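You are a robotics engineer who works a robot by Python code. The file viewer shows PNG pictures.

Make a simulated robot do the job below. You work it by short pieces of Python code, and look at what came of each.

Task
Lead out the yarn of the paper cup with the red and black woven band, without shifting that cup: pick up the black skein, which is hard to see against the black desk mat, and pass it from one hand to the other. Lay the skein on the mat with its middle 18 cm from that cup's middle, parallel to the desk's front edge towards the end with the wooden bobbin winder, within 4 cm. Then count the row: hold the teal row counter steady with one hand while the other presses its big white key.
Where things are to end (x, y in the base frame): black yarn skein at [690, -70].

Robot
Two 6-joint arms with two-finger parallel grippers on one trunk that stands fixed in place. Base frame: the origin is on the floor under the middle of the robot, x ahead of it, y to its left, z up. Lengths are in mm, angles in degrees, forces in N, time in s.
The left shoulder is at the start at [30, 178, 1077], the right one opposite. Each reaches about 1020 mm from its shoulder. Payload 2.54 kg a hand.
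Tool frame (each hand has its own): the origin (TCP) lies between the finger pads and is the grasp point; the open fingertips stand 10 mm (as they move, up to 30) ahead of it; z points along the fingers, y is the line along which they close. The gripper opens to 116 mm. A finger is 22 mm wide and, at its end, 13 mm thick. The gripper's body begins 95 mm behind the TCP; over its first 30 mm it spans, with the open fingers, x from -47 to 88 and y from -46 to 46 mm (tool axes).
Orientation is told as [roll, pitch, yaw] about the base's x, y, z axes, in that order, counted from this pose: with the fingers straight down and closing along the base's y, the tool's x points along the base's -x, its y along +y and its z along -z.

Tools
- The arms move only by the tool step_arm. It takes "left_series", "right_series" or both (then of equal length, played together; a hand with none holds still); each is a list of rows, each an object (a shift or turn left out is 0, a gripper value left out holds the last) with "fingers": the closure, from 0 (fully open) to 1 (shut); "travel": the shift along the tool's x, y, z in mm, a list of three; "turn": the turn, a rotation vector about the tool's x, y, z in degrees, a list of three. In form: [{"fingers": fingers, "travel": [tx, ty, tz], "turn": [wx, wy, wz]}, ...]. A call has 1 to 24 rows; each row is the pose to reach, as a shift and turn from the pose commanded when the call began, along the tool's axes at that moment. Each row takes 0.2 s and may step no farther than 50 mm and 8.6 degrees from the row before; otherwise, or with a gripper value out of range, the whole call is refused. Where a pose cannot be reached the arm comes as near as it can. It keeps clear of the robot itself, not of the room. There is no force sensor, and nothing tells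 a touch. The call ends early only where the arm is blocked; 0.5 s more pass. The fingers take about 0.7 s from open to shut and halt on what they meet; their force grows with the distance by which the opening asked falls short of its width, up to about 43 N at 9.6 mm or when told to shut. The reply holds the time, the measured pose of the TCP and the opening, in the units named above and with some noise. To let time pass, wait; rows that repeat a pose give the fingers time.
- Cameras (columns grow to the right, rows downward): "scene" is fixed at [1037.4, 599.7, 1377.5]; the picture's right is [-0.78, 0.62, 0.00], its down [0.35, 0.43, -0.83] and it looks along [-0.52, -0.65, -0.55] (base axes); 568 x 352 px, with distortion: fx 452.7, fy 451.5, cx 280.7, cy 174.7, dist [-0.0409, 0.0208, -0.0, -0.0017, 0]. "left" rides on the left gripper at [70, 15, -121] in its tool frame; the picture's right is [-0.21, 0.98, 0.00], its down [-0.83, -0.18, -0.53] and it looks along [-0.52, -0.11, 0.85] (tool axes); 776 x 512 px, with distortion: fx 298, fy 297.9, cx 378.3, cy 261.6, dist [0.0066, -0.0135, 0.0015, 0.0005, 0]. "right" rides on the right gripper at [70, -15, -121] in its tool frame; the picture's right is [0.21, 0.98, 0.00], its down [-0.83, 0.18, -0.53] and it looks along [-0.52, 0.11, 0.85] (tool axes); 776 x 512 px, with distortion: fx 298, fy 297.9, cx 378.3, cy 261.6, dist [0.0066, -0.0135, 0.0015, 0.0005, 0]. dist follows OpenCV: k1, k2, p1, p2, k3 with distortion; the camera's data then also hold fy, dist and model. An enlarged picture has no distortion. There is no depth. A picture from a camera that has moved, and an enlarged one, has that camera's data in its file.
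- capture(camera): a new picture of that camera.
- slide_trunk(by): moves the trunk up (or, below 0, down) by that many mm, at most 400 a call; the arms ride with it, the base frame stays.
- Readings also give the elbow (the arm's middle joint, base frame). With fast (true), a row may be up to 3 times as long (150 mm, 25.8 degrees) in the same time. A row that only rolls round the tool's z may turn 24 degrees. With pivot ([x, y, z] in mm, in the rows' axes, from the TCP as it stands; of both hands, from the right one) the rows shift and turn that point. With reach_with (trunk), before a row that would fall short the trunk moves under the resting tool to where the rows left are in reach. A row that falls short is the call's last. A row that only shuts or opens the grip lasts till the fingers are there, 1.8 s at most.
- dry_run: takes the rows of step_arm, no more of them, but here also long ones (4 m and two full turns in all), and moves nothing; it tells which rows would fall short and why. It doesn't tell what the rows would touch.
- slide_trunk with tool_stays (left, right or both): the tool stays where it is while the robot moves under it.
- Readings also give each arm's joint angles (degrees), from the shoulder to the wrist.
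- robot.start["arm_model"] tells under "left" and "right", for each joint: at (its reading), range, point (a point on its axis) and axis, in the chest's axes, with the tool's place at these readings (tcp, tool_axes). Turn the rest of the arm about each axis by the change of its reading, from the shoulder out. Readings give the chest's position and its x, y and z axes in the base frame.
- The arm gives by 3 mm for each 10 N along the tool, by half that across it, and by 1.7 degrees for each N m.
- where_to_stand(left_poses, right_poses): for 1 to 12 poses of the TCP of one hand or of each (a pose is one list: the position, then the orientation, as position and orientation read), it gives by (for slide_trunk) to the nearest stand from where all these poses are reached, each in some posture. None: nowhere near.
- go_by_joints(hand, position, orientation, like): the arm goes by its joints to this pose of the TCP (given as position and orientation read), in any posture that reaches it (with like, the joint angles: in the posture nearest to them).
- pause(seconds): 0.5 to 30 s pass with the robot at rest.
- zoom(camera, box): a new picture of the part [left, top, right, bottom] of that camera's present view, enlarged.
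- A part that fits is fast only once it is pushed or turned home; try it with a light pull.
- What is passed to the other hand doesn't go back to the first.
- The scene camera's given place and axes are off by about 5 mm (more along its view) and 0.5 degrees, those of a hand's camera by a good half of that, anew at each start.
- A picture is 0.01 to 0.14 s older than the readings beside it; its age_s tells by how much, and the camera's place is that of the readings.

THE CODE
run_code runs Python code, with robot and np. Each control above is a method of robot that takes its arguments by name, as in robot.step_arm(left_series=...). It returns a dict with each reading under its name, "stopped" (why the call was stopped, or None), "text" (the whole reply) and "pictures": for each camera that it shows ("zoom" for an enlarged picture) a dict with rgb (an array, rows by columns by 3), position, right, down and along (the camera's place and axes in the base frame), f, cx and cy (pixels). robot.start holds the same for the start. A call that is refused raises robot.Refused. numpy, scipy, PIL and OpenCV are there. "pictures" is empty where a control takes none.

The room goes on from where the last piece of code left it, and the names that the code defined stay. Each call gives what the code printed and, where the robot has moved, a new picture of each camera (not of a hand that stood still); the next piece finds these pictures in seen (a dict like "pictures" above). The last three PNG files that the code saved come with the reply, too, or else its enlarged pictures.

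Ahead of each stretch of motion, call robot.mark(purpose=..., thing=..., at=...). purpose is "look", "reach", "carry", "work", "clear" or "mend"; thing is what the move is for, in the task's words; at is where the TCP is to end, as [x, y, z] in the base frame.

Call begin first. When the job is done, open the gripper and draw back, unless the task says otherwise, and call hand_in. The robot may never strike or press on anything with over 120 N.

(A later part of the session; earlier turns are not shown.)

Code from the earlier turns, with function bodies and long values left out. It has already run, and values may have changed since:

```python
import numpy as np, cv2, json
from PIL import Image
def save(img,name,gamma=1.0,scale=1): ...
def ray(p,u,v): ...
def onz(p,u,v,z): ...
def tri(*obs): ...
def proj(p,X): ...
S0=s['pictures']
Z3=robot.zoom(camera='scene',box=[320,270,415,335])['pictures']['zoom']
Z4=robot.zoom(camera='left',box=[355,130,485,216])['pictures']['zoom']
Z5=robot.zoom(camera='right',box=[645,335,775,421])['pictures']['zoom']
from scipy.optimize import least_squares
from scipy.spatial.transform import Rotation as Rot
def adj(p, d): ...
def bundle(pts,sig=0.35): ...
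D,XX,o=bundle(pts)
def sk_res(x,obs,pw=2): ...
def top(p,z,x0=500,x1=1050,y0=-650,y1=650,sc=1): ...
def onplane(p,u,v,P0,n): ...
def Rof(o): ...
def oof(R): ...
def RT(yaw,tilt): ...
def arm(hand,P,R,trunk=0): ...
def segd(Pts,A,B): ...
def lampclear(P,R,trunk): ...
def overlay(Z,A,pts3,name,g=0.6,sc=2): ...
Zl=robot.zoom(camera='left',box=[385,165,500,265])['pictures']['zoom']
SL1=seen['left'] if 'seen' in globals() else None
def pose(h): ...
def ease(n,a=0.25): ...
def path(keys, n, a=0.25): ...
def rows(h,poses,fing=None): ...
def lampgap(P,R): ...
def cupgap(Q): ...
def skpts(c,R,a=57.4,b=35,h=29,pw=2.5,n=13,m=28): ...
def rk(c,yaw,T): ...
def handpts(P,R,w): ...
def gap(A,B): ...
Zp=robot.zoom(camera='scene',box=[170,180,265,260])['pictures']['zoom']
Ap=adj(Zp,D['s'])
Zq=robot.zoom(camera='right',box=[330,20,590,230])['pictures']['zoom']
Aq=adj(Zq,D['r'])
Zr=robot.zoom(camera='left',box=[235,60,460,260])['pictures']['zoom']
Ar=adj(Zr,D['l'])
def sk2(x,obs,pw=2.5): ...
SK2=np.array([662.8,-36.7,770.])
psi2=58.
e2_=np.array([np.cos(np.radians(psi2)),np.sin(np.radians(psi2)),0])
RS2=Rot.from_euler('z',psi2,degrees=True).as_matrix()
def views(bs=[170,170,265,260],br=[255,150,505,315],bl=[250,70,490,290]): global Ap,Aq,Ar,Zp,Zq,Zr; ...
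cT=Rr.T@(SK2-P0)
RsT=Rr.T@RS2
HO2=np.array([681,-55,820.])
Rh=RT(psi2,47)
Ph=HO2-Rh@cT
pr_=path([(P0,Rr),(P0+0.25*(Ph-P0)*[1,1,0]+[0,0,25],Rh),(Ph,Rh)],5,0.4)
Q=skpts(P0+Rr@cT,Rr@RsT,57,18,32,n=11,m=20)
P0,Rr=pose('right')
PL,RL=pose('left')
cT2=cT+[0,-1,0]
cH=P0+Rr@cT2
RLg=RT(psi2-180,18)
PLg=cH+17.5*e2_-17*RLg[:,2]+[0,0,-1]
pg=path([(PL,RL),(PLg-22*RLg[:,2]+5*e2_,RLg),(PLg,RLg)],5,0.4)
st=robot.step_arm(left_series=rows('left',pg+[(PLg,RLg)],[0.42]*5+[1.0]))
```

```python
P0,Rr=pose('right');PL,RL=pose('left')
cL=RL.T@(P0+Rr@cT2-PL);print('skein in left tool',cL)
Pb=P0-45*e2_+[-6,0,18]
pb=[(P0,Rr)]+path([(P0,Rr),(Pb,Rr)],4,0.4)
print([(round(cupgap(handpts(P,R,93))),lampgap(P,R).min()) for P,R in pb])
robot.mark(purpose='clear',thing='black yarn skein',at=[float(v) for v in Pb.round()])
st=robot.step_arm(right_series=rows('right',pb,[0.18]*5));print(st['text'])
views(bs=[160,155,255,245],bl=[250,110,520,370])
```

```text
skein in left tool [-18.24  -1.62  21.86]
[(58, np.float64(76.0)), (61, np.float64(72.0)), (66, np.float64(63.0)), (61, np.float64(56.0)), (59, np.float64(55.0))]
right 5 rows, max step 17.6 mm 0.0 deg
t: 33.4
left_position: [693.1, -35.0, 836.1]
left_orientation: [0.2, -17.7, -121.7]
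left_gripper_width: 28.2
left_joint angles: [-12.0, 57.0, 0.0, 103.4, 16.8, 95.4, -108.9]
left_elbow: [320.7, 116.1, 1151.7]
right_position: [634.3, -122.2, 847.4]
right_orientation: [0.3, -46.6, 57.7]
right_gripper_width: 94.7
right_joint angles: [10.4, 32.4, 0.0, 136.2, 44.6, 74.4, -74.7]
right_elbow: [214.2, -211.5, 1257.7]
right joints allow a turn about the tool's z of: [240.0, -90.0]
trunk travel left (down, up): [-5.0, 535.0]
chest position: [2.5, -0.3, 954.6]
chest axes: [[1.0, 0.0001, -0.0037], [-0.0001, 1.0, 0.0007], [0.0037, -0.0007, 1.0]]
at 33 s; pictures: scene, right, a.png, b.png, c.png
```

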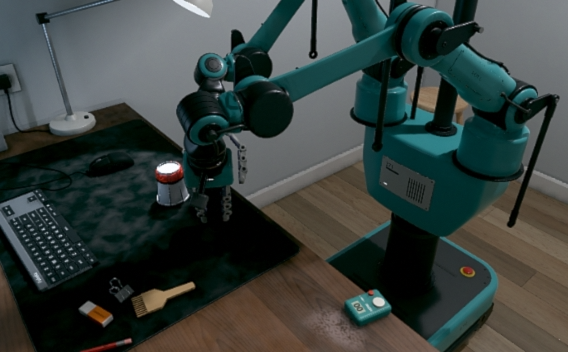

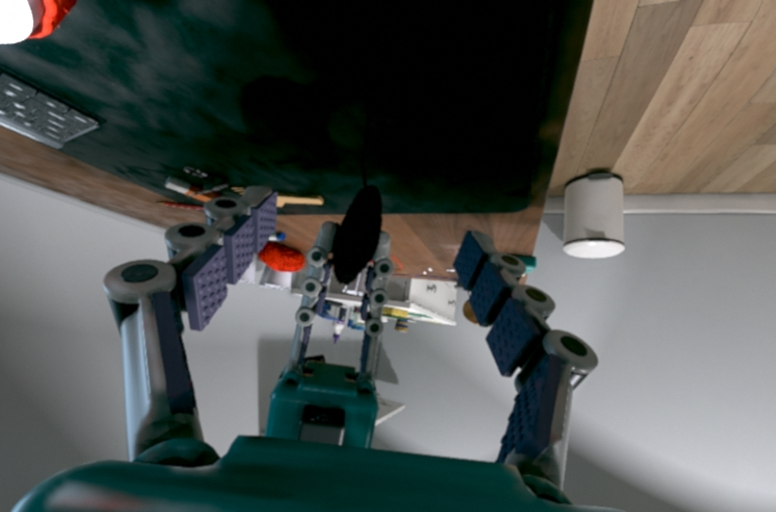

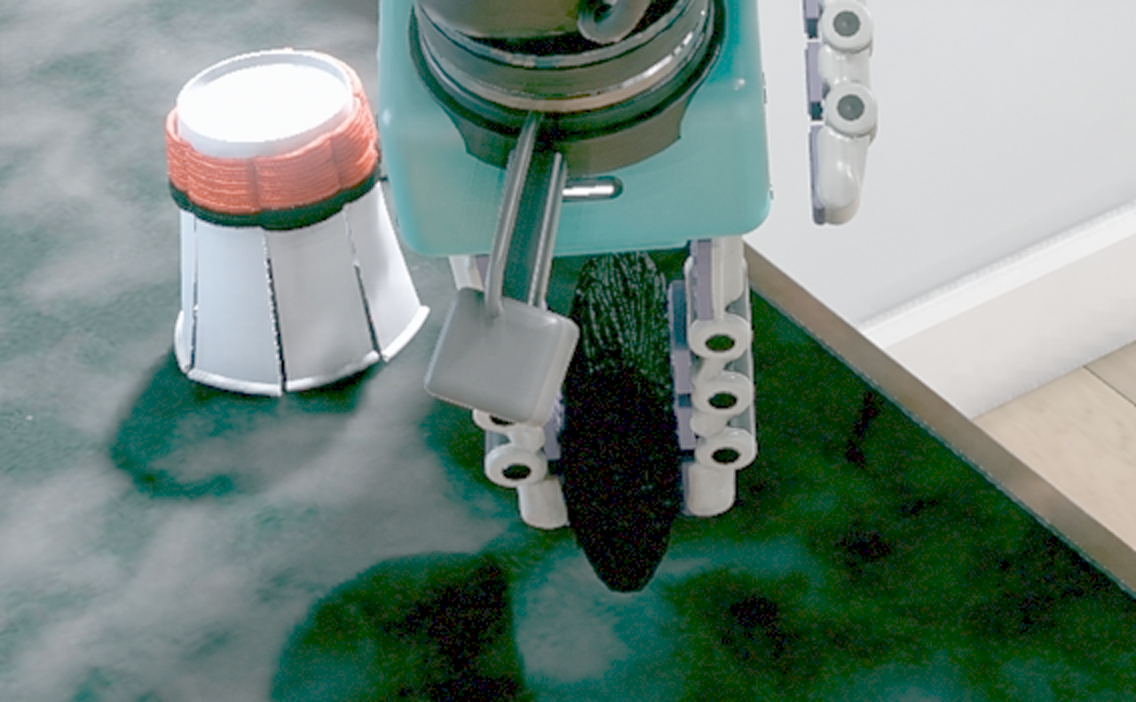

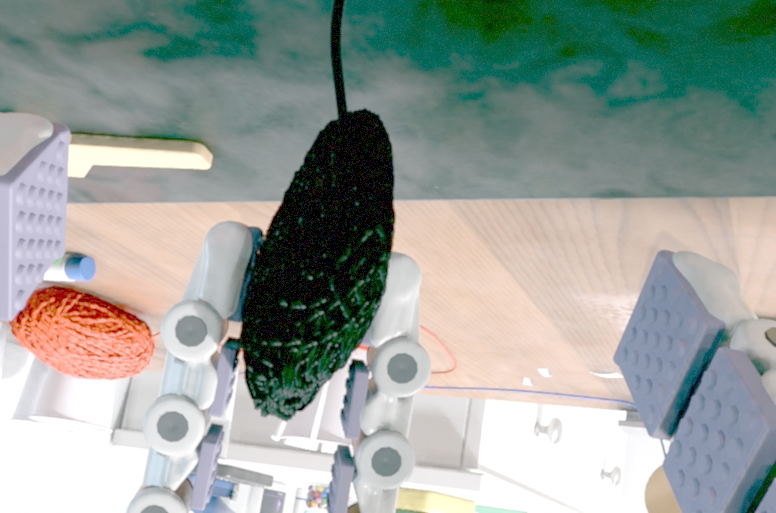

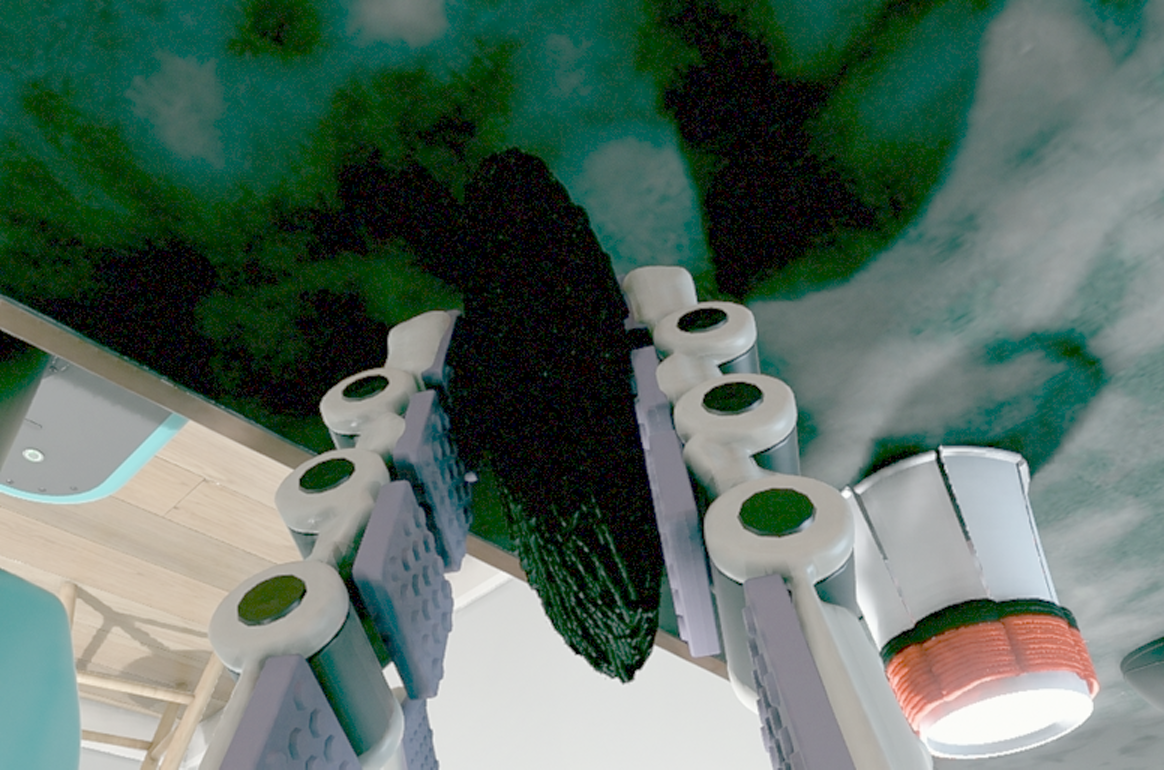

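```python
silR=np.array([(360,110),(380,118),(393,160),(394,230),(385,285),(355,350),(320,390),(285,415),(258,408),(245,360),(245,300),(265,235),(295,175),(325,128)])
silL=np.array([(512,148),(480,165),(465,220),(545,165),(585,220),(615,290),(500,500),(530,580),(575,650),(625,682),(650,645),(660,570)])/1.5
silS=np.array([(620,591),(590,572),(570,520),(655,565),(676,500),(580,275),(620,253),(660,270)])/2
def sk3(x,obs,pw=2.3):
    c=x[:3];a,b,h=x[3:6];R=Rot.from_euler('xyz',x[6:9],degrees=True).as_matrix();r=[]
    for p,sil in obs:
        for u,v in sil:
            o,d=ray(p,u,v);t=np.linspace(-70,70,281)+(c-o)@d;P=((o+t[:,None]*d-c)@R)
            q=(np.abs(P[:,0]/a)**pw+((P[:,1]/b)**2+(P[:,2]/h)**2)**(pw/2))**(1/pw)
            r.append((q.min()-1)*25)
    r+=[(a-57.4)*.3,x[7]*0.1]
    return np.array(r)
f=least_squares(sk3,[681,-55,821,57,16,32,0,0,58],args=([(Ar,silL),(Aq,silR),(Ap,silS)],));x=f.x
Q=skpts(x[:3],Rot.from_euler('xyz',x[6:9],degrees=True).as_matrix(),*x[3:6],2.3)
PL,RL=pose('left')
print(x,f.cost,'bottom',Q[:,2].min(),'pred',PL+RL@cL)
```

```text
[684.25 -54.77 821.84  55.79  15.74  34.03   0.65   0.58  57.25] 102.43404454805456 bottom 787.8152778249341 pred [679.16 -54.63 820.81]
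at 33 s; pictures: none, as the robot has not moved
```

```python
PL,RL=pose('left');P0,Rr=pose('right')
Pp=PL+np.array([690-681.5,-70+54.7,-50.5])
pp=path([(PL,RL),(PL+(Pp-PL)*[0.8,0.8,0.55],RL),(Pp,RL)],6,0.4)
print([round(gap(handpts(P0,Rr,95),handpts(P,R,32))) for P,R in pp],gap(handpts(P0,Rr,95),handpts(Pp,RL,93)))
robot.mark(purpose='carry',thing='black yarn skein',at=[float(v) for v in Pp.round()])
st=robot.step_arm(left_series=rows('left',pp));print(st['text'])
views(bs=[160,170,255,260],br=[230,40,490,260],bl=[250,110,520,370])
```

```text
[70, 71, 72, 74, 76, 76] 75.86961201517589
left 6 rows, max step 12.6 mm 0.0 deg
t: 34.9
left_position: [703.2, -51.0, 787.7]
left_orientation: [0.3, -17.8, -121.7]
left_gripper_width: 29.0
left_joint angles: [-13.0, 62.5, 0.0, 106.9, 17.0, 95.1, -107.9]
left_elbow: [336.3, 107.6, 1119.5]
right_position: [634.0, -122.2, 847.9]
right_orientation: [0.3, -46.6, 57.7]
right_gripper_width: 94.7
right_joint angles: [10.4, 32.4, 0.0, 136.2, 44.5, 74.4, -74.7]
right_elbow: [216.8, -211.5, 1255.6]
left joints allow a turn about the tool's z of: [60.0, -280.0]
trunk travel left (down, up): [-5.0, 535.0]
chest position: [2.2, -0.2, 954.7]
chest axes: [[1.0, 0.0001, -0.0034], [-0.0001, 1.0, 0.0006], [0.0034, -0.0006, 1.0]]
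at 35 s; pictures: scene, left, a.png, b.png, c.png
```

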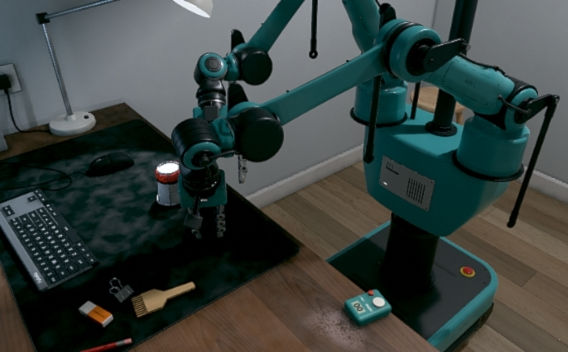

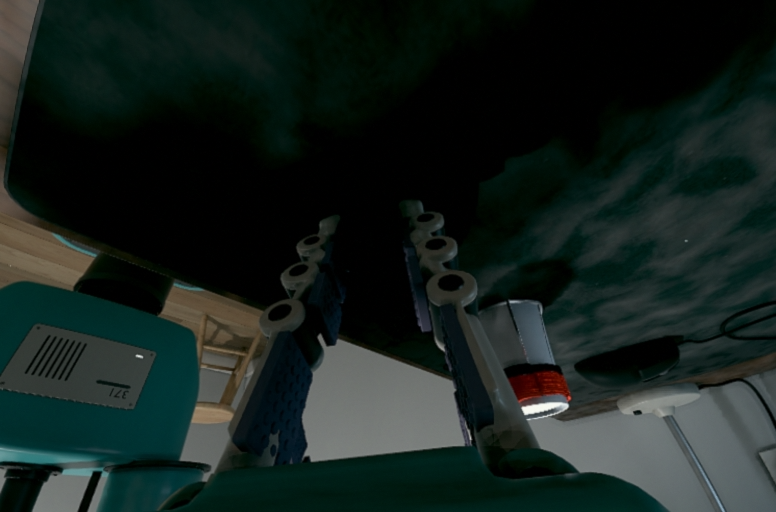

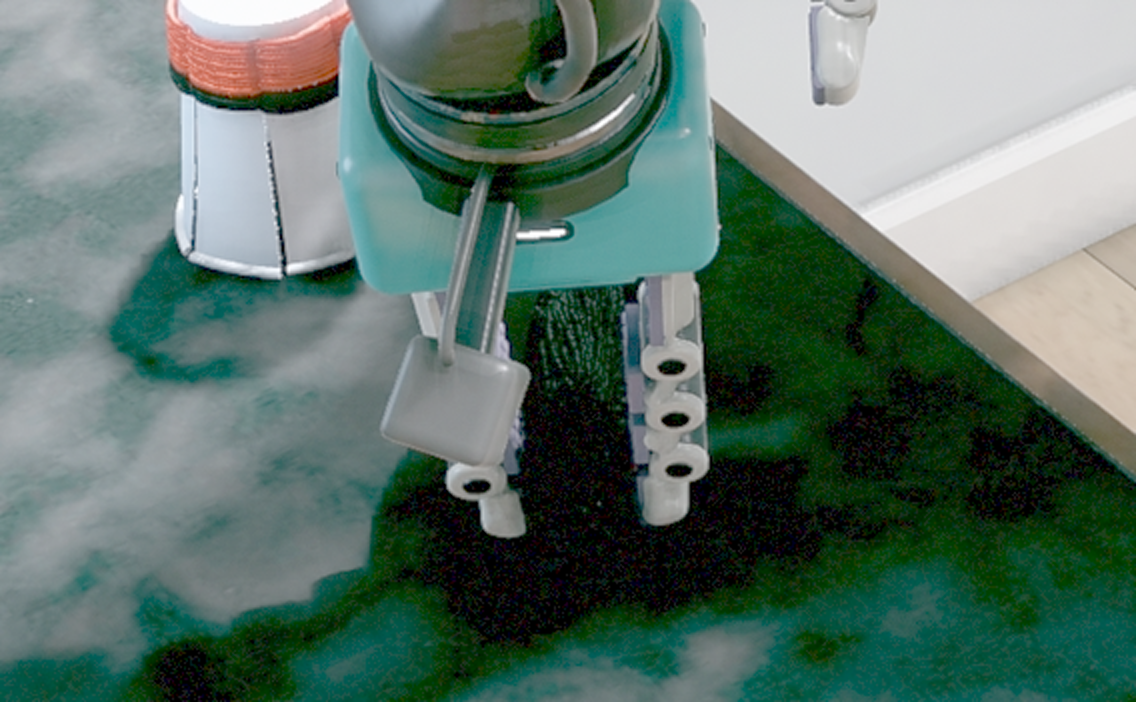

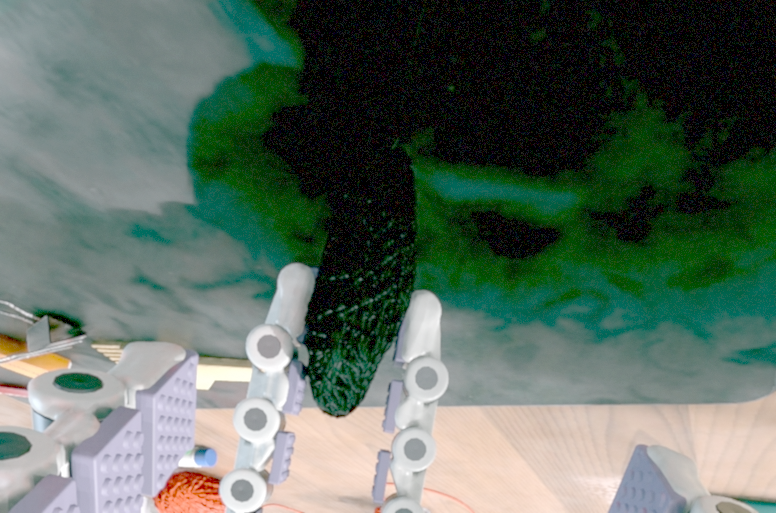

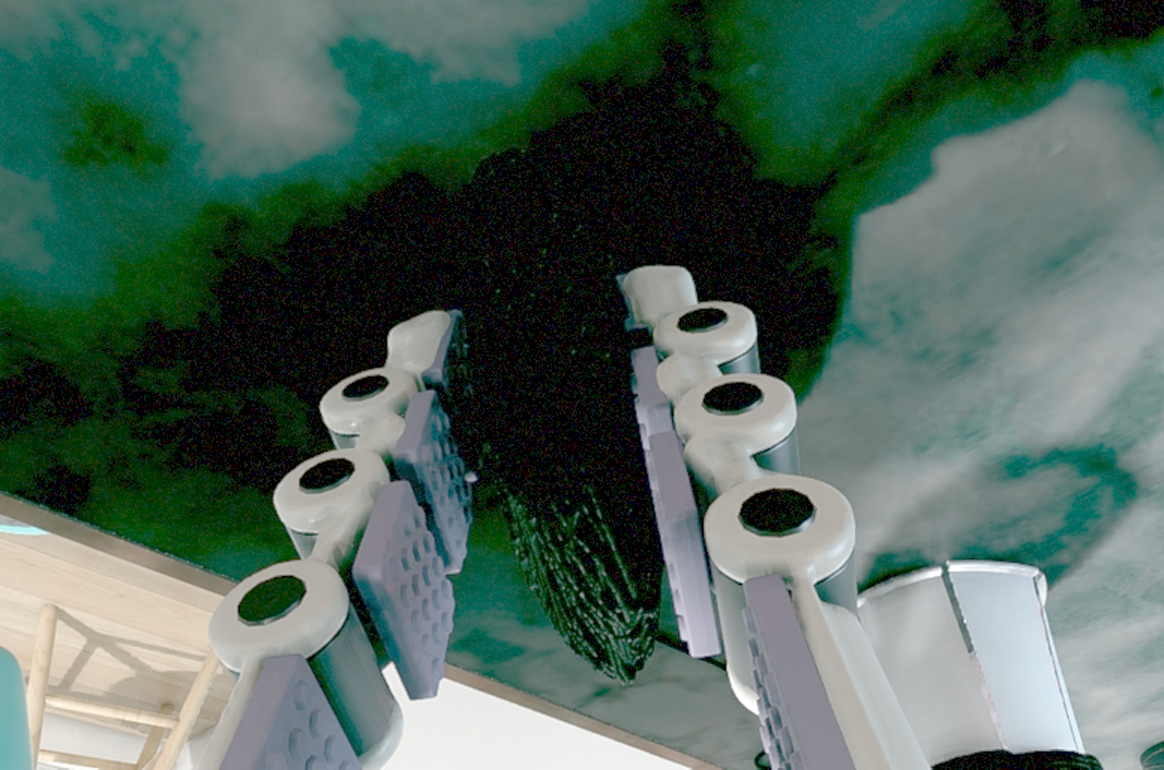

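```python
PL,RL=pose('left')
Pu=PL-66*RL[:,2]+[-4,8,0]
pu=[(PL,RL)]*3+path([(PL,RL),(PL-33*RL[:,2],RL),(Pu,RL)],5,0.4)
robot.mark(purpose='clear',thing='black yarn skein',at=[float(v) for v in Pu.round()])
st=robot.step_arm(left_series=rows('left',pu,[0.6,0.42,0.17]+[None]*5));print(st['text'])
views(bs=[150,170,245,260],br=[250,20,490,240],bl=[270,90,500,300])
```

```text
left 8 rows, max step 19.2 mm 0.0 deg
t: 37.6
left_position: [709.6, -26.0, 848.2]
left_orientation: [0.0, -17.9, -122.1]
left_gripper_width: 97.0
left_joint angles: [-11.0, 60.0, 0.0, 98.5, 16.7, 96.0, -110.2]
left_elbow: [328.6, 119.6, 1134.3]
right_position: [635.0, -120.3, 849.6]
right_orientation: [0.3, -46.6, 57.7]
right_gripper_width: 94.7
right_joint angles: [10.4, 32.3, 0.0, 136.2, 44.5, 74.4, -74.7]
right_elbow: [216.8, -211.5, 1255.6]
left joints allow a turn about the tool's z of: [60.0, -280.0]
trunk travel left (down, up): [-5.0, 535.0]
chest position: [2.5, -0.2, 954.6]
chest axes: [[1.0, 0.0, -0.0038], [0.0, 1.0, 0.0006], [0.0038, -0.0006, 1.0]]
at 38 s; pictures: scene, left, a.png, b.png, c.png
```

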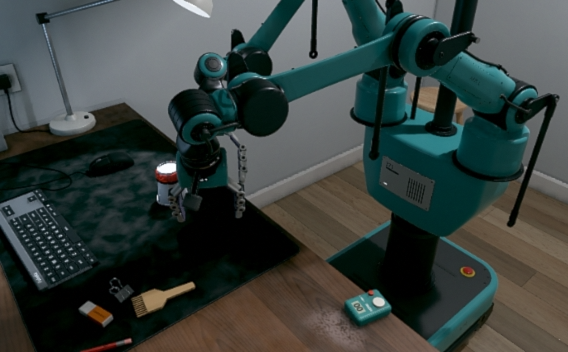

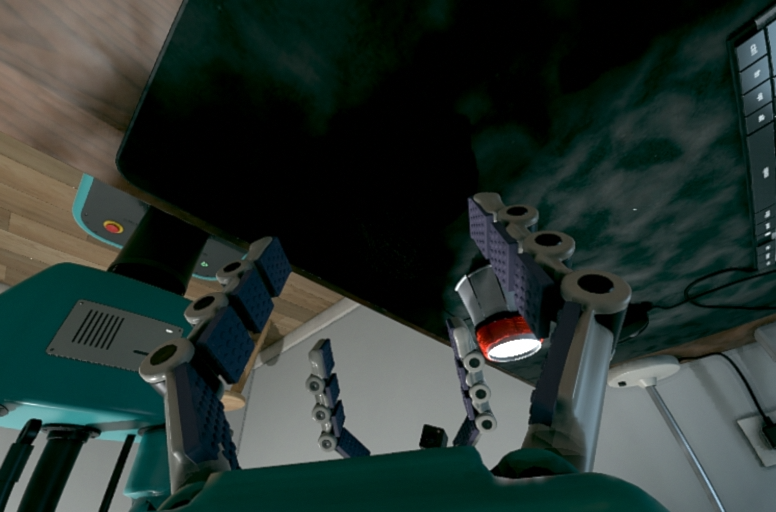

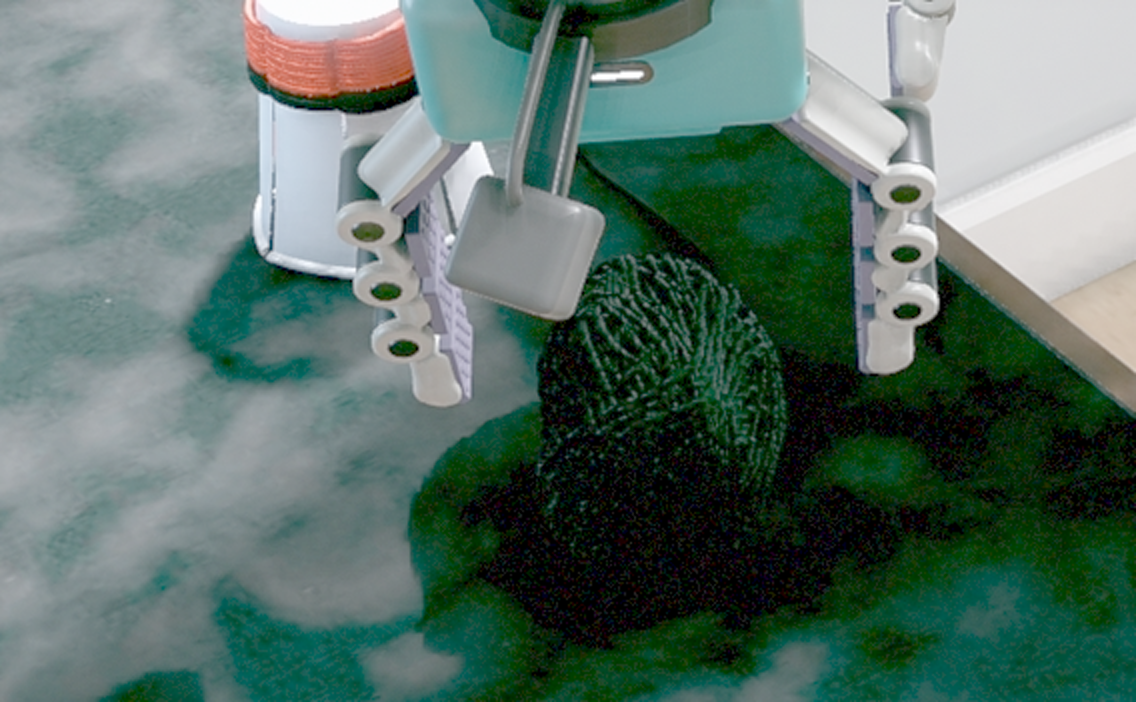

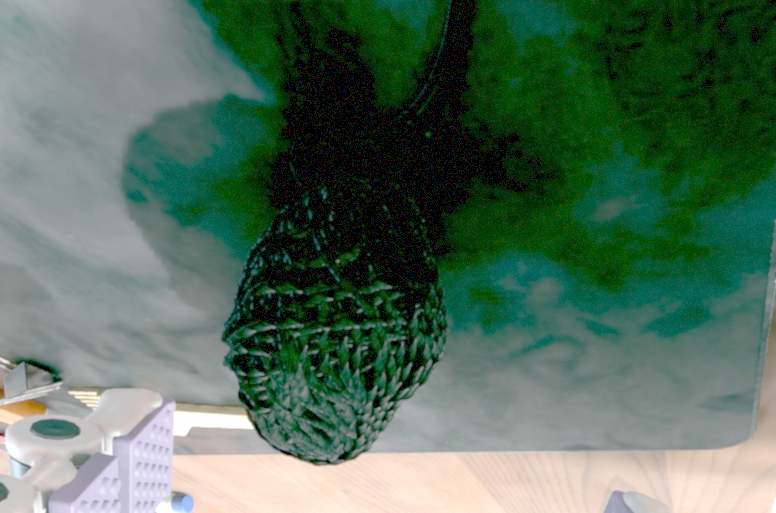

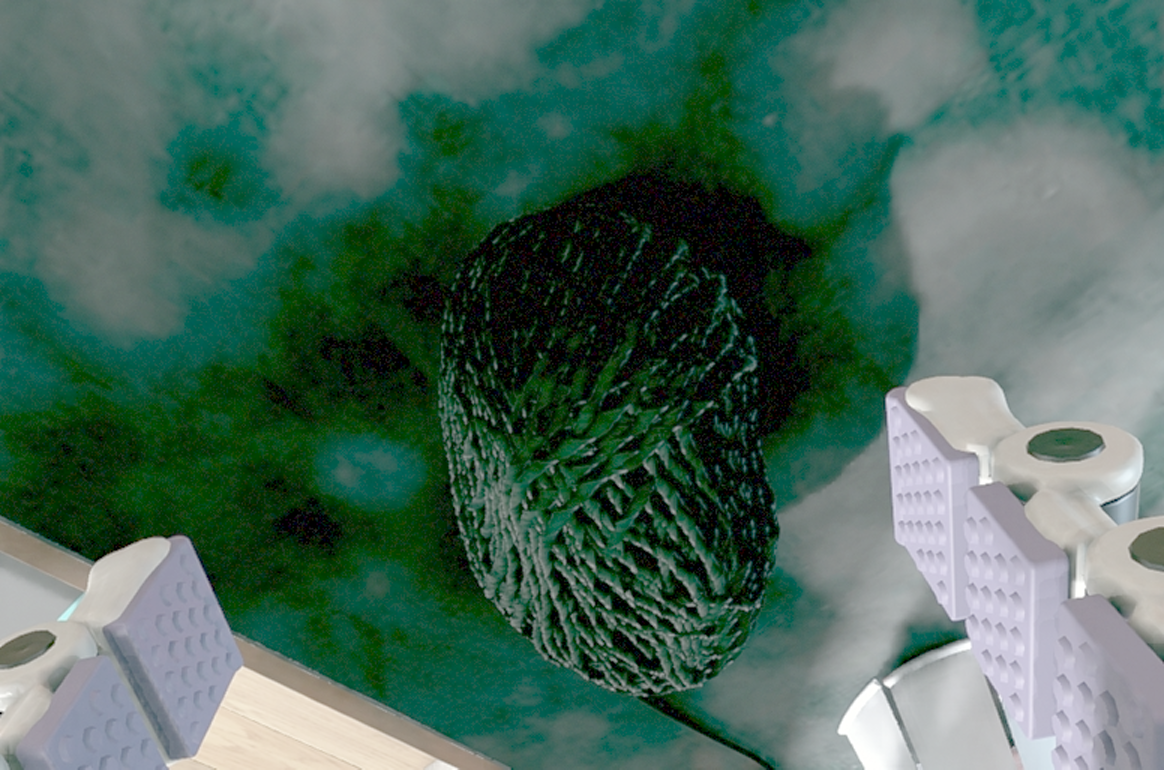

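```python
silR=np.array([(320,464),(270,448),(245,410),(224,340),(245,265),(285,205),(400,190),(435,260),(446,330),(425,375),(385,425),(355,457)])
silL=np.array([(585,200),(520,217),(465,260),(442,330),(441,400),(455,510),(485,595),(545,655),(630,695),(705,683),(750,630),(778,540),(762,440),(755,350),(725,280)])/1.5
silS=np.array([(650,253),(600,265),(540,360),(540,470),(720,280),(775,360),(786,420)])/2
f=least_squares(sk2,[690,-70,770,57,33,31,-30,0,58],args=([(Ar,silL),(Aq,silR),(Ap,silS)],));print('skein',f.x,f.cost)
SK3=f.x[:3].copy();Sq3=skpts(SK3,RS2,57,35,35)
Al=adj(Zl,D['l']);A4=adj(Z4,D['l']);A3=adj(Z3,D['s']);A5=adj(Z5,D['r'])
print('white',tri((A3,342,170),(A4,451,206),(A5,453,265),(Al,444,209)))
print('red',tri((A3,301,120),(A4,323,204),(A5,411,246),(Al,286,207)))
for n,a,b,c,d in [('d1',(231,164),(321,353),(321,288),(279,373)),('d2',(273,220),(454,356),(366,307),(440,377)),('d3',(238,235),(446,426),(329,329),(427,452)),('d4',(195,177),(316,422),(285,310),(271,448))]:
    print(n,tri((A3,*a),(A4,*b),(A5,*c),(Al,*d)),tri((A4,*b),(Al,*d)))
def top2(p,z,name):
    q=dict(p);q['rgb']=(255*(p['rgb']/255.)**1.6).astype(np.uint8)
    Image.fromarray(top(q,z,530,640,220,330,7)).save(name)
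top2(Al,759,'a.png');top2(A3,759,'b.png');top2(A3,737,'c.png')
```

```text
skein [ 690.54  -72.09  771.7    54.36   31.56   35.93 -147.88    3.86   58.55] 118.4036267334671
white (array([569. , 290.1, 762.9]), [0.0, 0.6, 0.3, 0.8])
red (array([563.3, 266.9, 763.1]), [0.3, 0.4, 0.4, 1.0])
d1 (array([592.9, 262.4, 759.4]), [0.9, 0.5, 0.3, 1.4]) (array([590.1, 261.7, 766.2]), [0.7, 0.7])
d2 (array([599.4, 287.7, 759.1]), [0.2, 0.7, 0.4, 1.2]) (array([596.5, 286.7, 765.7]), [0.7, 0.7])
d3 (array([613. , 284.5, 759.4]), [0.5, 0.4, 0.5, 1.3]) (array([610.7, 283.5, 764.6]), [0.7, 0.7])
d4 (array([606.4, 259.1, 759.8]), [0.7, 0.3, 0.6, 1.4]) (array([603.8, 258.5, 765.8]), [0.7, 0.7])
at 38 s; pictures: a.png, b.png, c.png
```

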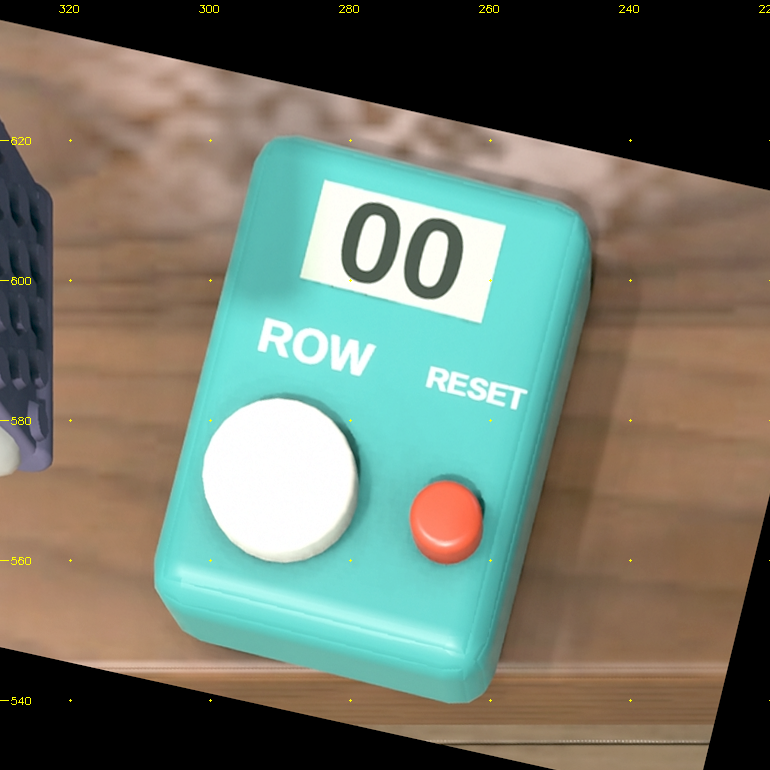

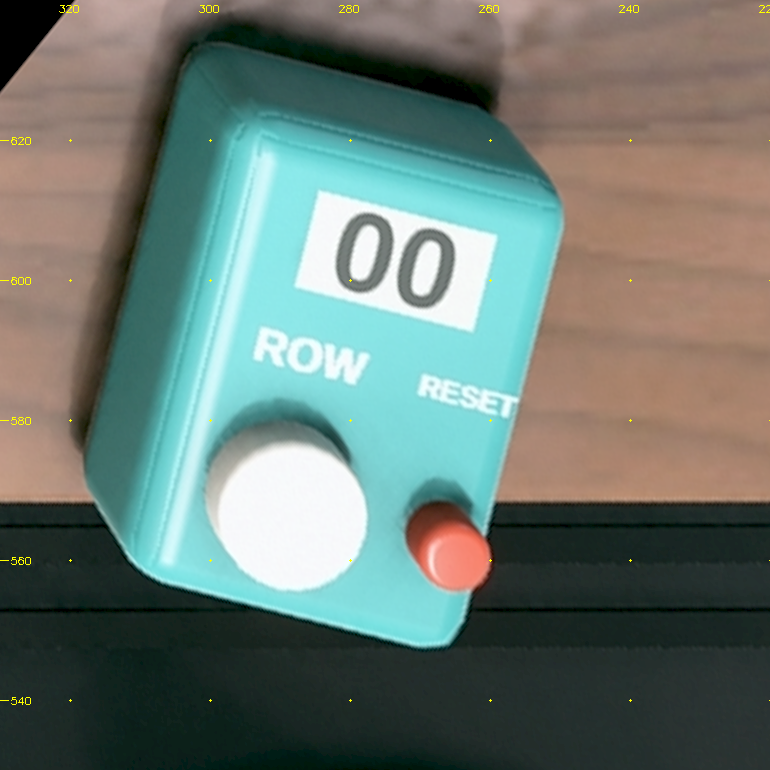

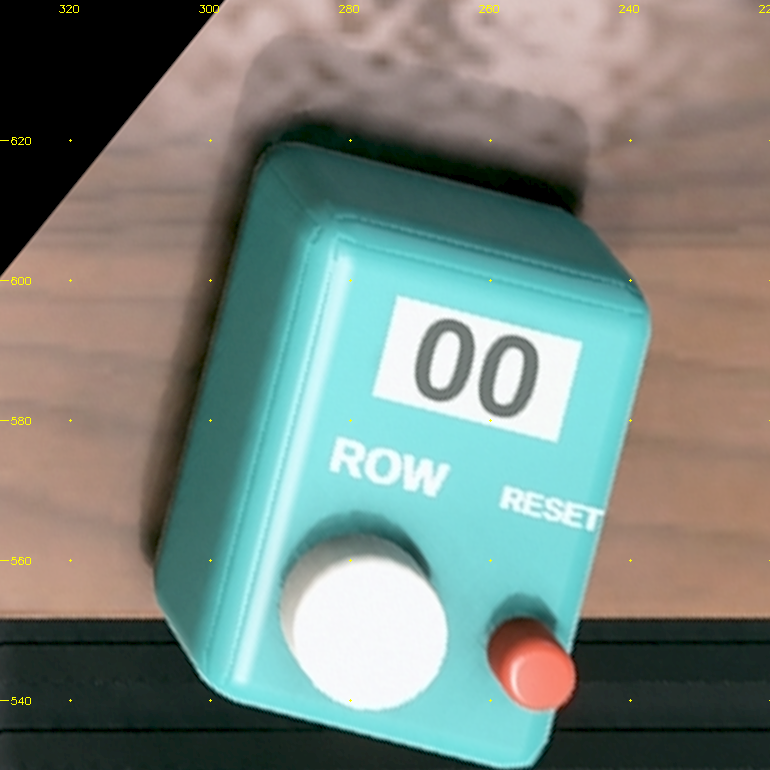

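```python
print('winder flange',tri((adj(S0['left'],D['l']),640,212),(adj(SL1,D['l']) if SL1 and abs(SL1['position'][2]-981)<10 else adj(dict(S0['left'],position=S0['left']['position']+[0,-1,-119]),D['l']),765,281)))
ya=-13.5;U=np.array([np.cos(np.radians(ya)),np.sin(np.radians(ya)),0]);V=np.array([-U[1],U[0],0])
CC=np.array([582.,276.3,748.]);KEY=np.array([569.2,290.1,763.3]);RED=np.array([563.4,267,763.2])
Rc=RT(90+ya,40);Pc=CC-7*V+[0,0,9]-15*Rc[:,2];Pcpre=Pc-50*Rc[:,2]
Rk=RT(-90+ya,20)
edge=np.array([9.,0,29.5])            # lowest line of the shut fingertips, tool frame
Pk=KEY+1.5*V-Rk@edge;Pkpre=Pk+[0,0,38]+16*V
P0,Rr=pose('right');PL,RL=pose('left')
n=15
pr_=path([(P0,Rr),(np.array([592,40,846.]),RT(67,44)),(Pcpre,Rc)],n,0.28)
pl_=path([(PL,RL),(np.array([650,150,862.]),RT(-113,19)),(Pkpre,Rk)],n-1,0.28);pl_+=[pl_[-1]]
for (P,R),(Pl,Rl) in zip(pr_,pl_):
    Q=handpts(P,R,95);QL=handpts(Pl,Rl,95)
    print(P.round(),Pl.round(),'hands',round(gap(Q,QL)),'skein',round(gap(Q,Sq3)),round(gap(QL,Sq3)),'cup',round(cupgap(Q)),'lamp',lampgap(P,R).min(),Q[:,2].min().round(),QL[:,2].min().round())
print(Pc,Pk,'press gap',gap(handpts(Pc,Rc,68),handpts(Pk-[0,0,6],Rk,0)),gap(handpts(Pc,Rc,95),handpts(Pkpre,Rk,0)))
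rr=rows('right',pr_);rl=rows('left',pl_,[None]*4+[1.0]*(n-4))
print(robot.dry_run(right_series=rr+rows('right',[(Pc,Rc)]*2),left_series=rl+rows('left',[(Pkpre,Rk),(Pk-[0,0,6],Rk)]))['text'])
```

```text
winder flange (array([642.4, 483. , 822.5]), [0.3, 0.3])
[ 633. -115.  850.] [708. -20. 849.] hands 82 skein 39 41 cup 63 lamp 57.0 828.0 828.0
[629. -99. 850.] [702.  -2. 852.] hands 83 skein 31 42 cup 76 lamp 65.0 829.0 831.0
[622. -76. 850.] [694.  24. 855.] hands 85 skein 25 51 cup 96 lamp 79.0 829.0 834.0
[614. -48. 850.] [684.  55. 859.] hands 86 skein 26 67 cup 112 lamp 97.0 829.0 838.0
[606. -19. 850.] [674.  86. 861.] hands 86 skein 35 90 cup 130 lamp 116.0 829.0 840.0
[598.  10. 849.] [663. 116. 863.] hands 85 skein 51 116 cup 151 lamp 137.0 827.0 841.0
[592.  39. 846.] [651. 147. 862.] hands 84 skein 67 143 cup 171 lamp 159.0 825.0 841.0
[587.  68. 842.] [639. 176. 860.] hands 82 skein 87 171 cup 190 lamp 181.0 821.0 839.0
[583.  98. 837.] [625. 206. 856.] hands 78 skein 109 200 cup 210 lamp 204.0 816.0 834.0
[579. 127. 832.] [611. 235. 850.] hands 74 skein 126 229 cup 232 lamp 229.0 810.0 829.0
[576. 156. 825.] [597. 263. 844.] hands 70 skein 136 259 cup 255 lamp 254.0 803.0 822.0
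[574. 184. 818.] [585. 287. 838.] hands 64 skein 147 284 cup 277 lamp 279.0 796.0 816.0
[572. 208. 812.] [577. 303. 834.] hands 56 skein 159 302 cup 293 lamp 288.0 790.0 812.0
[571. 223. 808.] [574. 309. 832.] hands 48 skein 167 308 cup 303 lamp 292.0 787.0 811.0
[571. 229. 807.] [574. 309. 832.] hands 44 skein 170 308 cup 307 lamp 293.0 785.0 811.0
[578.12 260.12 768.49] [569.93 293.15 794.1 ] press gap 5.783036738994674 37.48262948176049
right 15 rows, max step 30.2 mm 1.7 deg
left 15 rows, max step 32.8 mm 1.8 deg
right 2 rows, max step 393.1 mm 19.7 deg
left 2 rows, max step 361.6 mm 18.7 deg
every row is in reach
at 38 s; pictures: scene
```

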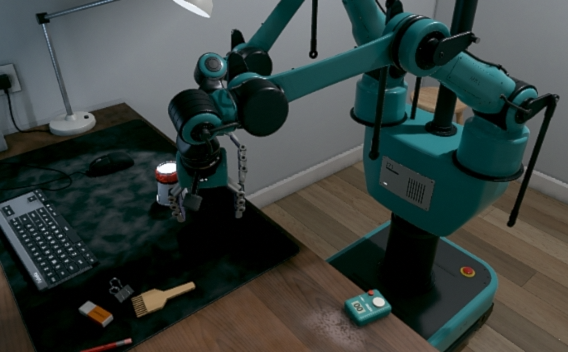

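```python
robot.mark(purpose='reach',thing='teal row counter',at=[float(v) for v in Pc.round()])
st=robot.step_arm(right_series=rr,left_series=rl);print(st['text'])
views(bs=[290,215,440,345],br=[230,110,520,300],bl=[270,120,480,290])
for Z,nm in((Zp,'a.png'),(Zq,'b.png'),(Zr,'c.png')): save(Z['rgb'],nm,0.8,1.5)
```

```text
t: 41.8
left_position: [572.0, 309.2, 832.0]
left_orientation: [0.1, -20.2, -103.2]
left_gripper_width: 0.0
left_joint angles: [20.8, 38.0, 0.0, 121.4, 17.0, 100.8, -122.4]
left_elbow: [233.2, 253.8, 1237.3]
right_position: [571.4, 228.2, 805.5]
right_orientation: [-0.1, -39.8, 76.7]
right_gripper_width: 94.7
right_joint angles: [-26.7, 40.3, 0.0, 134.6, 32.6, 65.3, -57.3]
right_elbow: [233.5, -72.8, 1227.9]
left joints allow a turn about the tool's z of: [50.0, -290.0]
right joints allow a turn about the tool's z of: [230.0, -110.0]
trunk travel left (down, up): [-5.0, 535.0]
chest position: [3.5, 0.6, 955.2]
chest axes: [[1.0, 0.0, -0.0033], [0.0, 1.0, -0.0014], [0.0033, 0.0014, 1.0]]
at 42 s; pictures: scene, right, left, a.png, b.png, c.png
```

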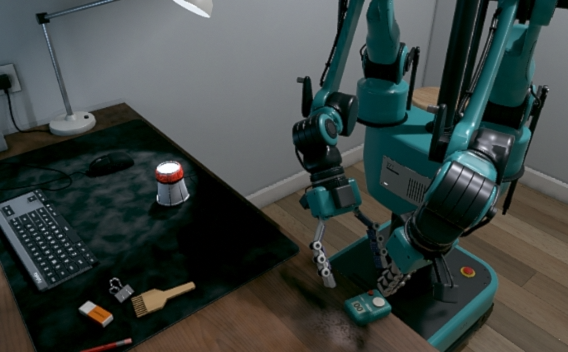

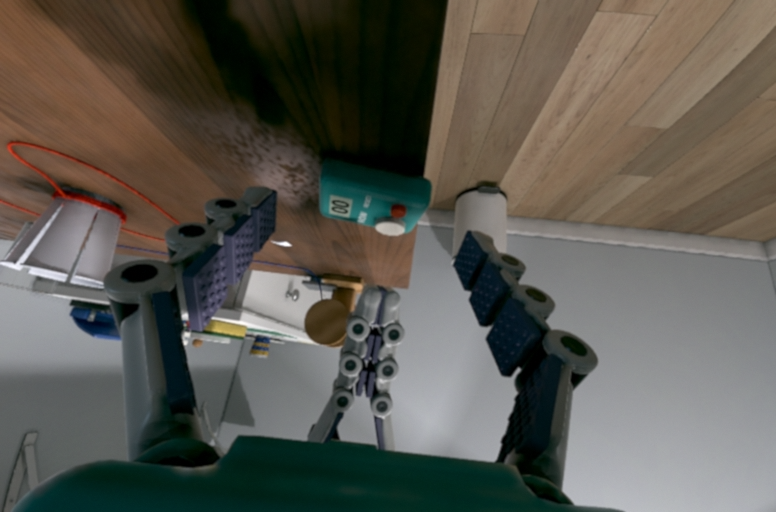

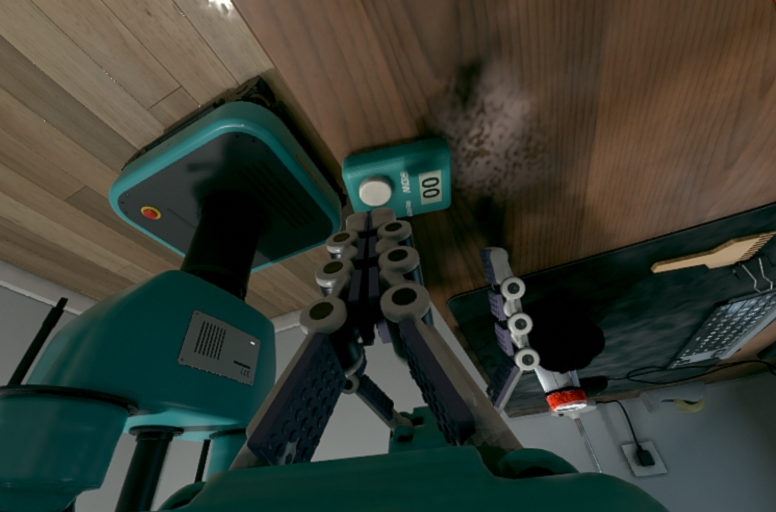

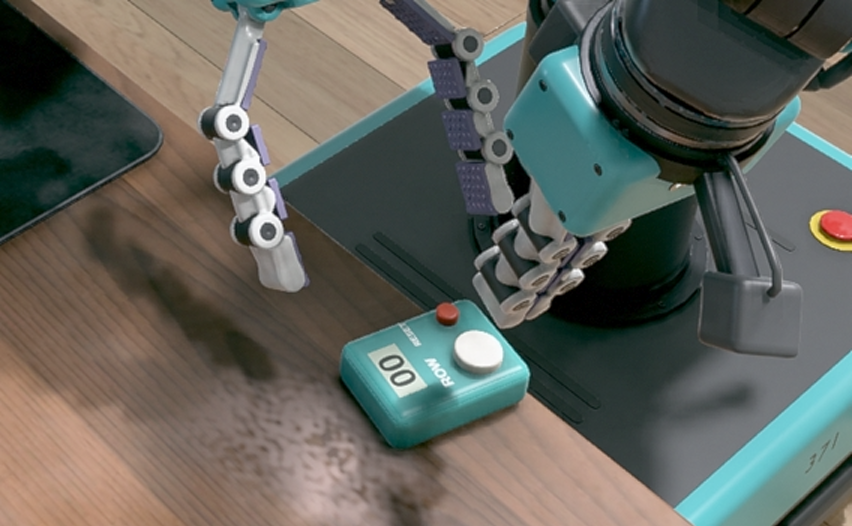

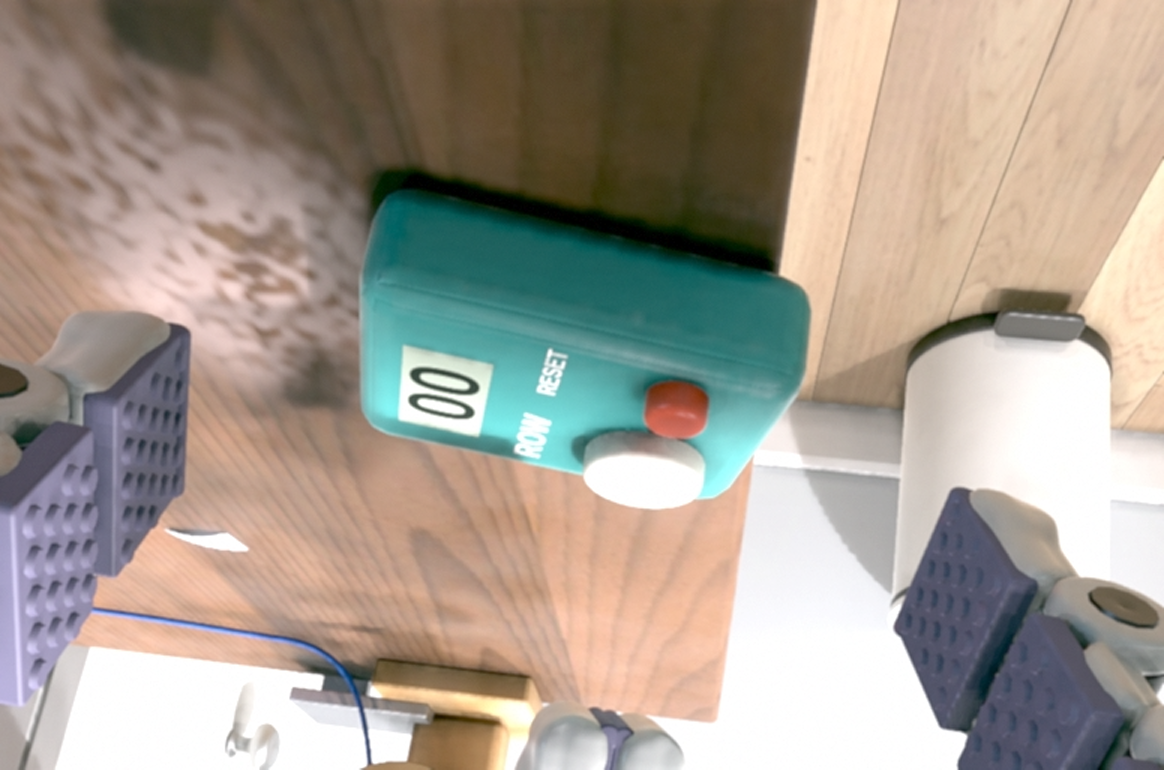

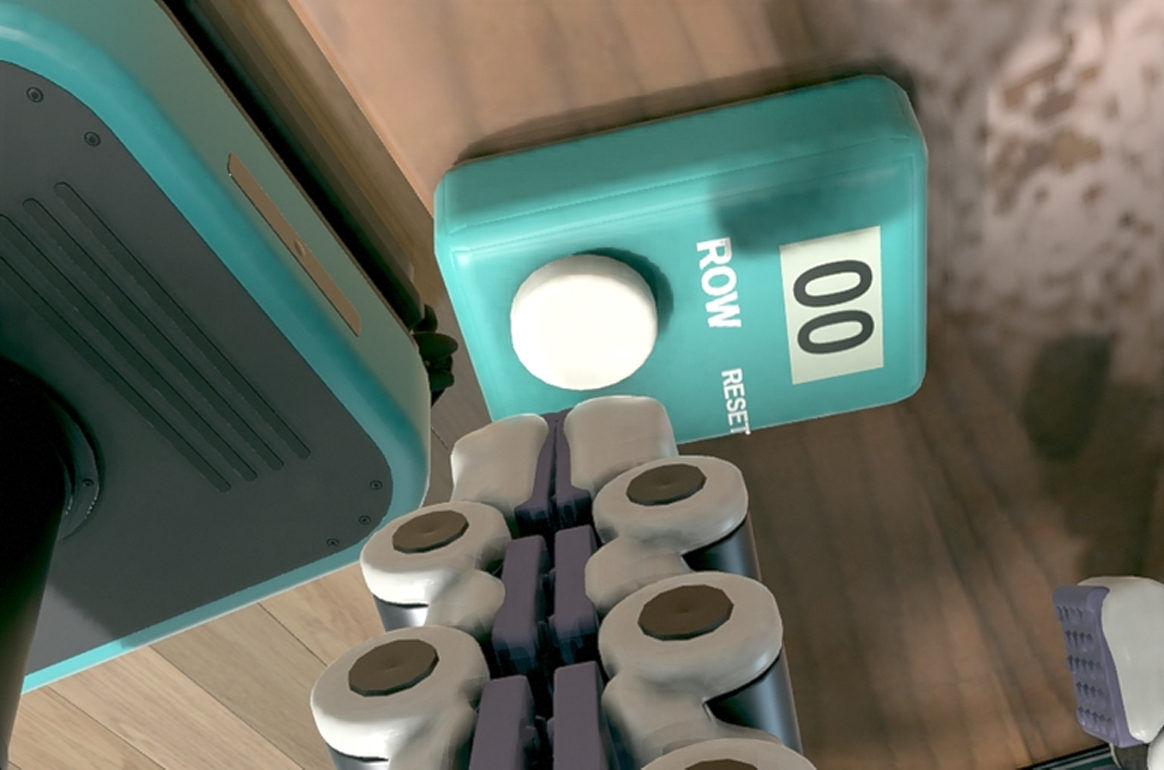

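```python
k=1.5
def T3(a,b,c):
    o=[(A,p[0]/k,p[1]/k) for A,p in((Ap,a),(Aq,b),(Ar,c)) if p is not None]
    X,e=tri(*o);return X,e,'uv',np.array([(X-CC)@U,(X-CC)@V]).round(1)
print('white',T3((479,349),(645,476),(584,323)),T3(None,(645,476),(584,323)))
print('red',T3((448,311),(677,414),None))
print('d1',T3((395,344),(494,364),(792,383)),T3(None,(494,364),(792,383)))
print('d2',T3((427,387),(479,436),(780,245)),T3(None,(479,436),(780,245)))
print('d3',T3((400,398),(398,420),(880,226)),T3(None,(398,420),(880,226)))
print('d4',T3((367,354),(403,346),(884,368)),T3(None,(403,346),(884,368)))
for nm,A,pts_,z in(('L',Ar,[(435,230),(490,410),(927,160),(925,380)],756),('R',Aq,[(362,290),(362,400),(808,340),(740,470)],756),('Lb',Ar,[(470,163),(870,75)],738),('Rb',Aq,[(410,190),(770,272)],738)):
    for p in pts_:
        X=onz(A,p[0]/k,p[1]/k,z);print(nm,X,(X-CC)@U,(X-CC)@V)
PL,RL=pose('left');P0,Rr=pose('right')
X=onplane(Ar,558/k,411/k,PL+11*RL[:,0],RL[:,0]);print('left tip (own cam)',RL.T@(X-PL))
X=onplane(Aq,605/k,709/k,PL+11*RL[:,0],RL[:,0]);print('left tip (right cam)',RL.T@(X-PL))
X,e=tri((Ar,558/k,411/k),(Aq,598/k,709/k));print(RL.T@(X-PL),e)
for uv,sg in(((188,328),-1),((184,492),-1),((955,488),1),((895,630),1)):
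    X=onplane(Aq,uv[0]/k,uv[1]/k,P0+(11 if uv[1]<490 else -11)*Rr[:,0],Rr[:,0]);print('right pad corner',Rr.T@(X-P0))
```

```text
white (array([570.7, 290.4, 763.5]), [1.1, 1.7, 0.7], 'uv', array([-14.3,  11.1])) (array([571. , 289.9, 763.2]), [1.1, 1.1], 'uv', array([-13.9,  10.7]))
red (array([565.2, 267.4, 763.2]), [1.6, 1.6], 'uv', array([-14.3, -12.6]))
d1 (array([594.1, 262.4, 760.1]), [1.6, 2.0, 1.4], 'uv', array([ 15. , -10.7])) (array([594.3, 260.8, 760.1]), [1.3, 1.3], 'uv', array([ 15.6, -12.2]))
d2 (array([600.8, 287.6, 760.1]), [1.2, 1.8, 1.3], 'uv', array([15.6, 15.4])) (array([600.9, 286.4, 760.1]), [1.3, 1.3], 'uv', array([16. , 14.2]))
d3 (array([614.5, 284.1, 760.4]), [1.6, 2.1, 1.3], 'uv', array([29.8, 15.2])) (array([614.8, 282.6, 760.3]), [1.4, 1.4], 'uv', array([30.4, 13.8]))
d4 (array([608. , 258.6, 760.5]), [1.6, 2.0, 1.3], 'uv', array([ 29.4, -11.1])) (array([608.2, 256.9, 760.6]), [1.2, 1.2], 'uv', array([ 30. , -12.7]))
L [556.28 309.35 756.  ] -32.72902469644368 26.13324440075787
L [547.01 275.83 756.  ] -33.91608545317348 -8.62132355484922
L [622.27 287.2  756.  ] 36.60803219896017 19.998123676909934
L [612.21 247.25 756.  ] 36.15814866065717 -21.198331815096942
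R [615.14 249.56 756.  ] 38.47012039912359 -18.267866765145857
R [624.29 284.87 756.  ] 39.11572832102769 18.207892675764786
R [547.82 252.56 756.  ] -27.69828073246113 -31.05928998502005
R [555.66 297.92 756.  ] -30.6583516885999 14.878301697630102
Lb [560.6  306.16 738.  ] -27.782742634827787 24.03344077998768
Lb [619.07 291.67 738.  ] 32.458860668165535 23.594606167769133
Rb [611.01 248.69 738.  ] 34.65562301989183 -20.06966602644705
Rb [554.43 262.23 738.  ] -23.526124128313278 -20.11648945410454
left tip (own cam) [11.    0.51 26.57]
left tip (right cam) [11.    3.01 28.72]
[10.82  2.31 28.1 ] [2.0, 2.0]
right pad corner [ 11.   -53.28  21.88]
right pad corner [-11.   -52.52  20.3 ]
right pad corner [11.   46.83 21.75]
right pad corner [-11.    46.12  20.03]
at 42 s; pictures: none, as the robot has not moved
```

```python
P0,Rr=pose('right')
Pc=CC+1.3*U-9*V+[0,0,10]-15*Rc[:,2]
pg=path([(P0,Rr),(Pc,Rc)],4,0.45)
robot.mark(purpose='reach',thing='teal row counter',at=[float(v) for v in Pc.round()])
st=robot.step_arm(right_series=rows('right',pg+[(Pc,Rc)],[None,0.27,0.27,0.27,0.48]));print(Pc,st['text'])
views(bs=[310,245,420,340],br=[240,130,520,330],bl=[270,120,480,290])
for Z,nm in((Zp,'a.png'),(Zq,'b.png'),(Zr,'c.png')): save(Z['rgb'],nm,0.8,1.5)
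```

```text
right 5 rows, max step 16.4 mm 0.1 deg
[578.91 257.87 769.49] t: 43.7
left_position: [572.0, 309.2, 832.0]
left_orientation: [0.2, -20.2, -103.2]
left_gripper_width: 0.0
left_joint angles: [20.8, 38.0, 0.0, 121.4, 17.0, 100.8, -122.4]
left_elbow: [233.2, 253.8, 1237.3]
right_position: [578.4, 259.1, 769.1]
right_orientation: [-0.2, -40.0, 76.3]
right_gripper_width: 70.0
right_joint angles: [-29.1, 46.9, 0.0, 137.1, 31.7, 63.7, -54.8]
right_elbow: [253.9, -50.6, 1198.9]
right joints allow a turn about the tool's z of: [220.0, -110.0]
trunk travel left (down, up): [-5.0, 535.0]
chest position: [3.5, 0.7, 955.2]
chest axes: [[1.0, 0.0, -0.0033], [0.0, 1.0, -0.0015], [0.0033, 0.0015, 1.0]]
at 44 s; pictures: scene, right, a.png, b.png, c.png
```

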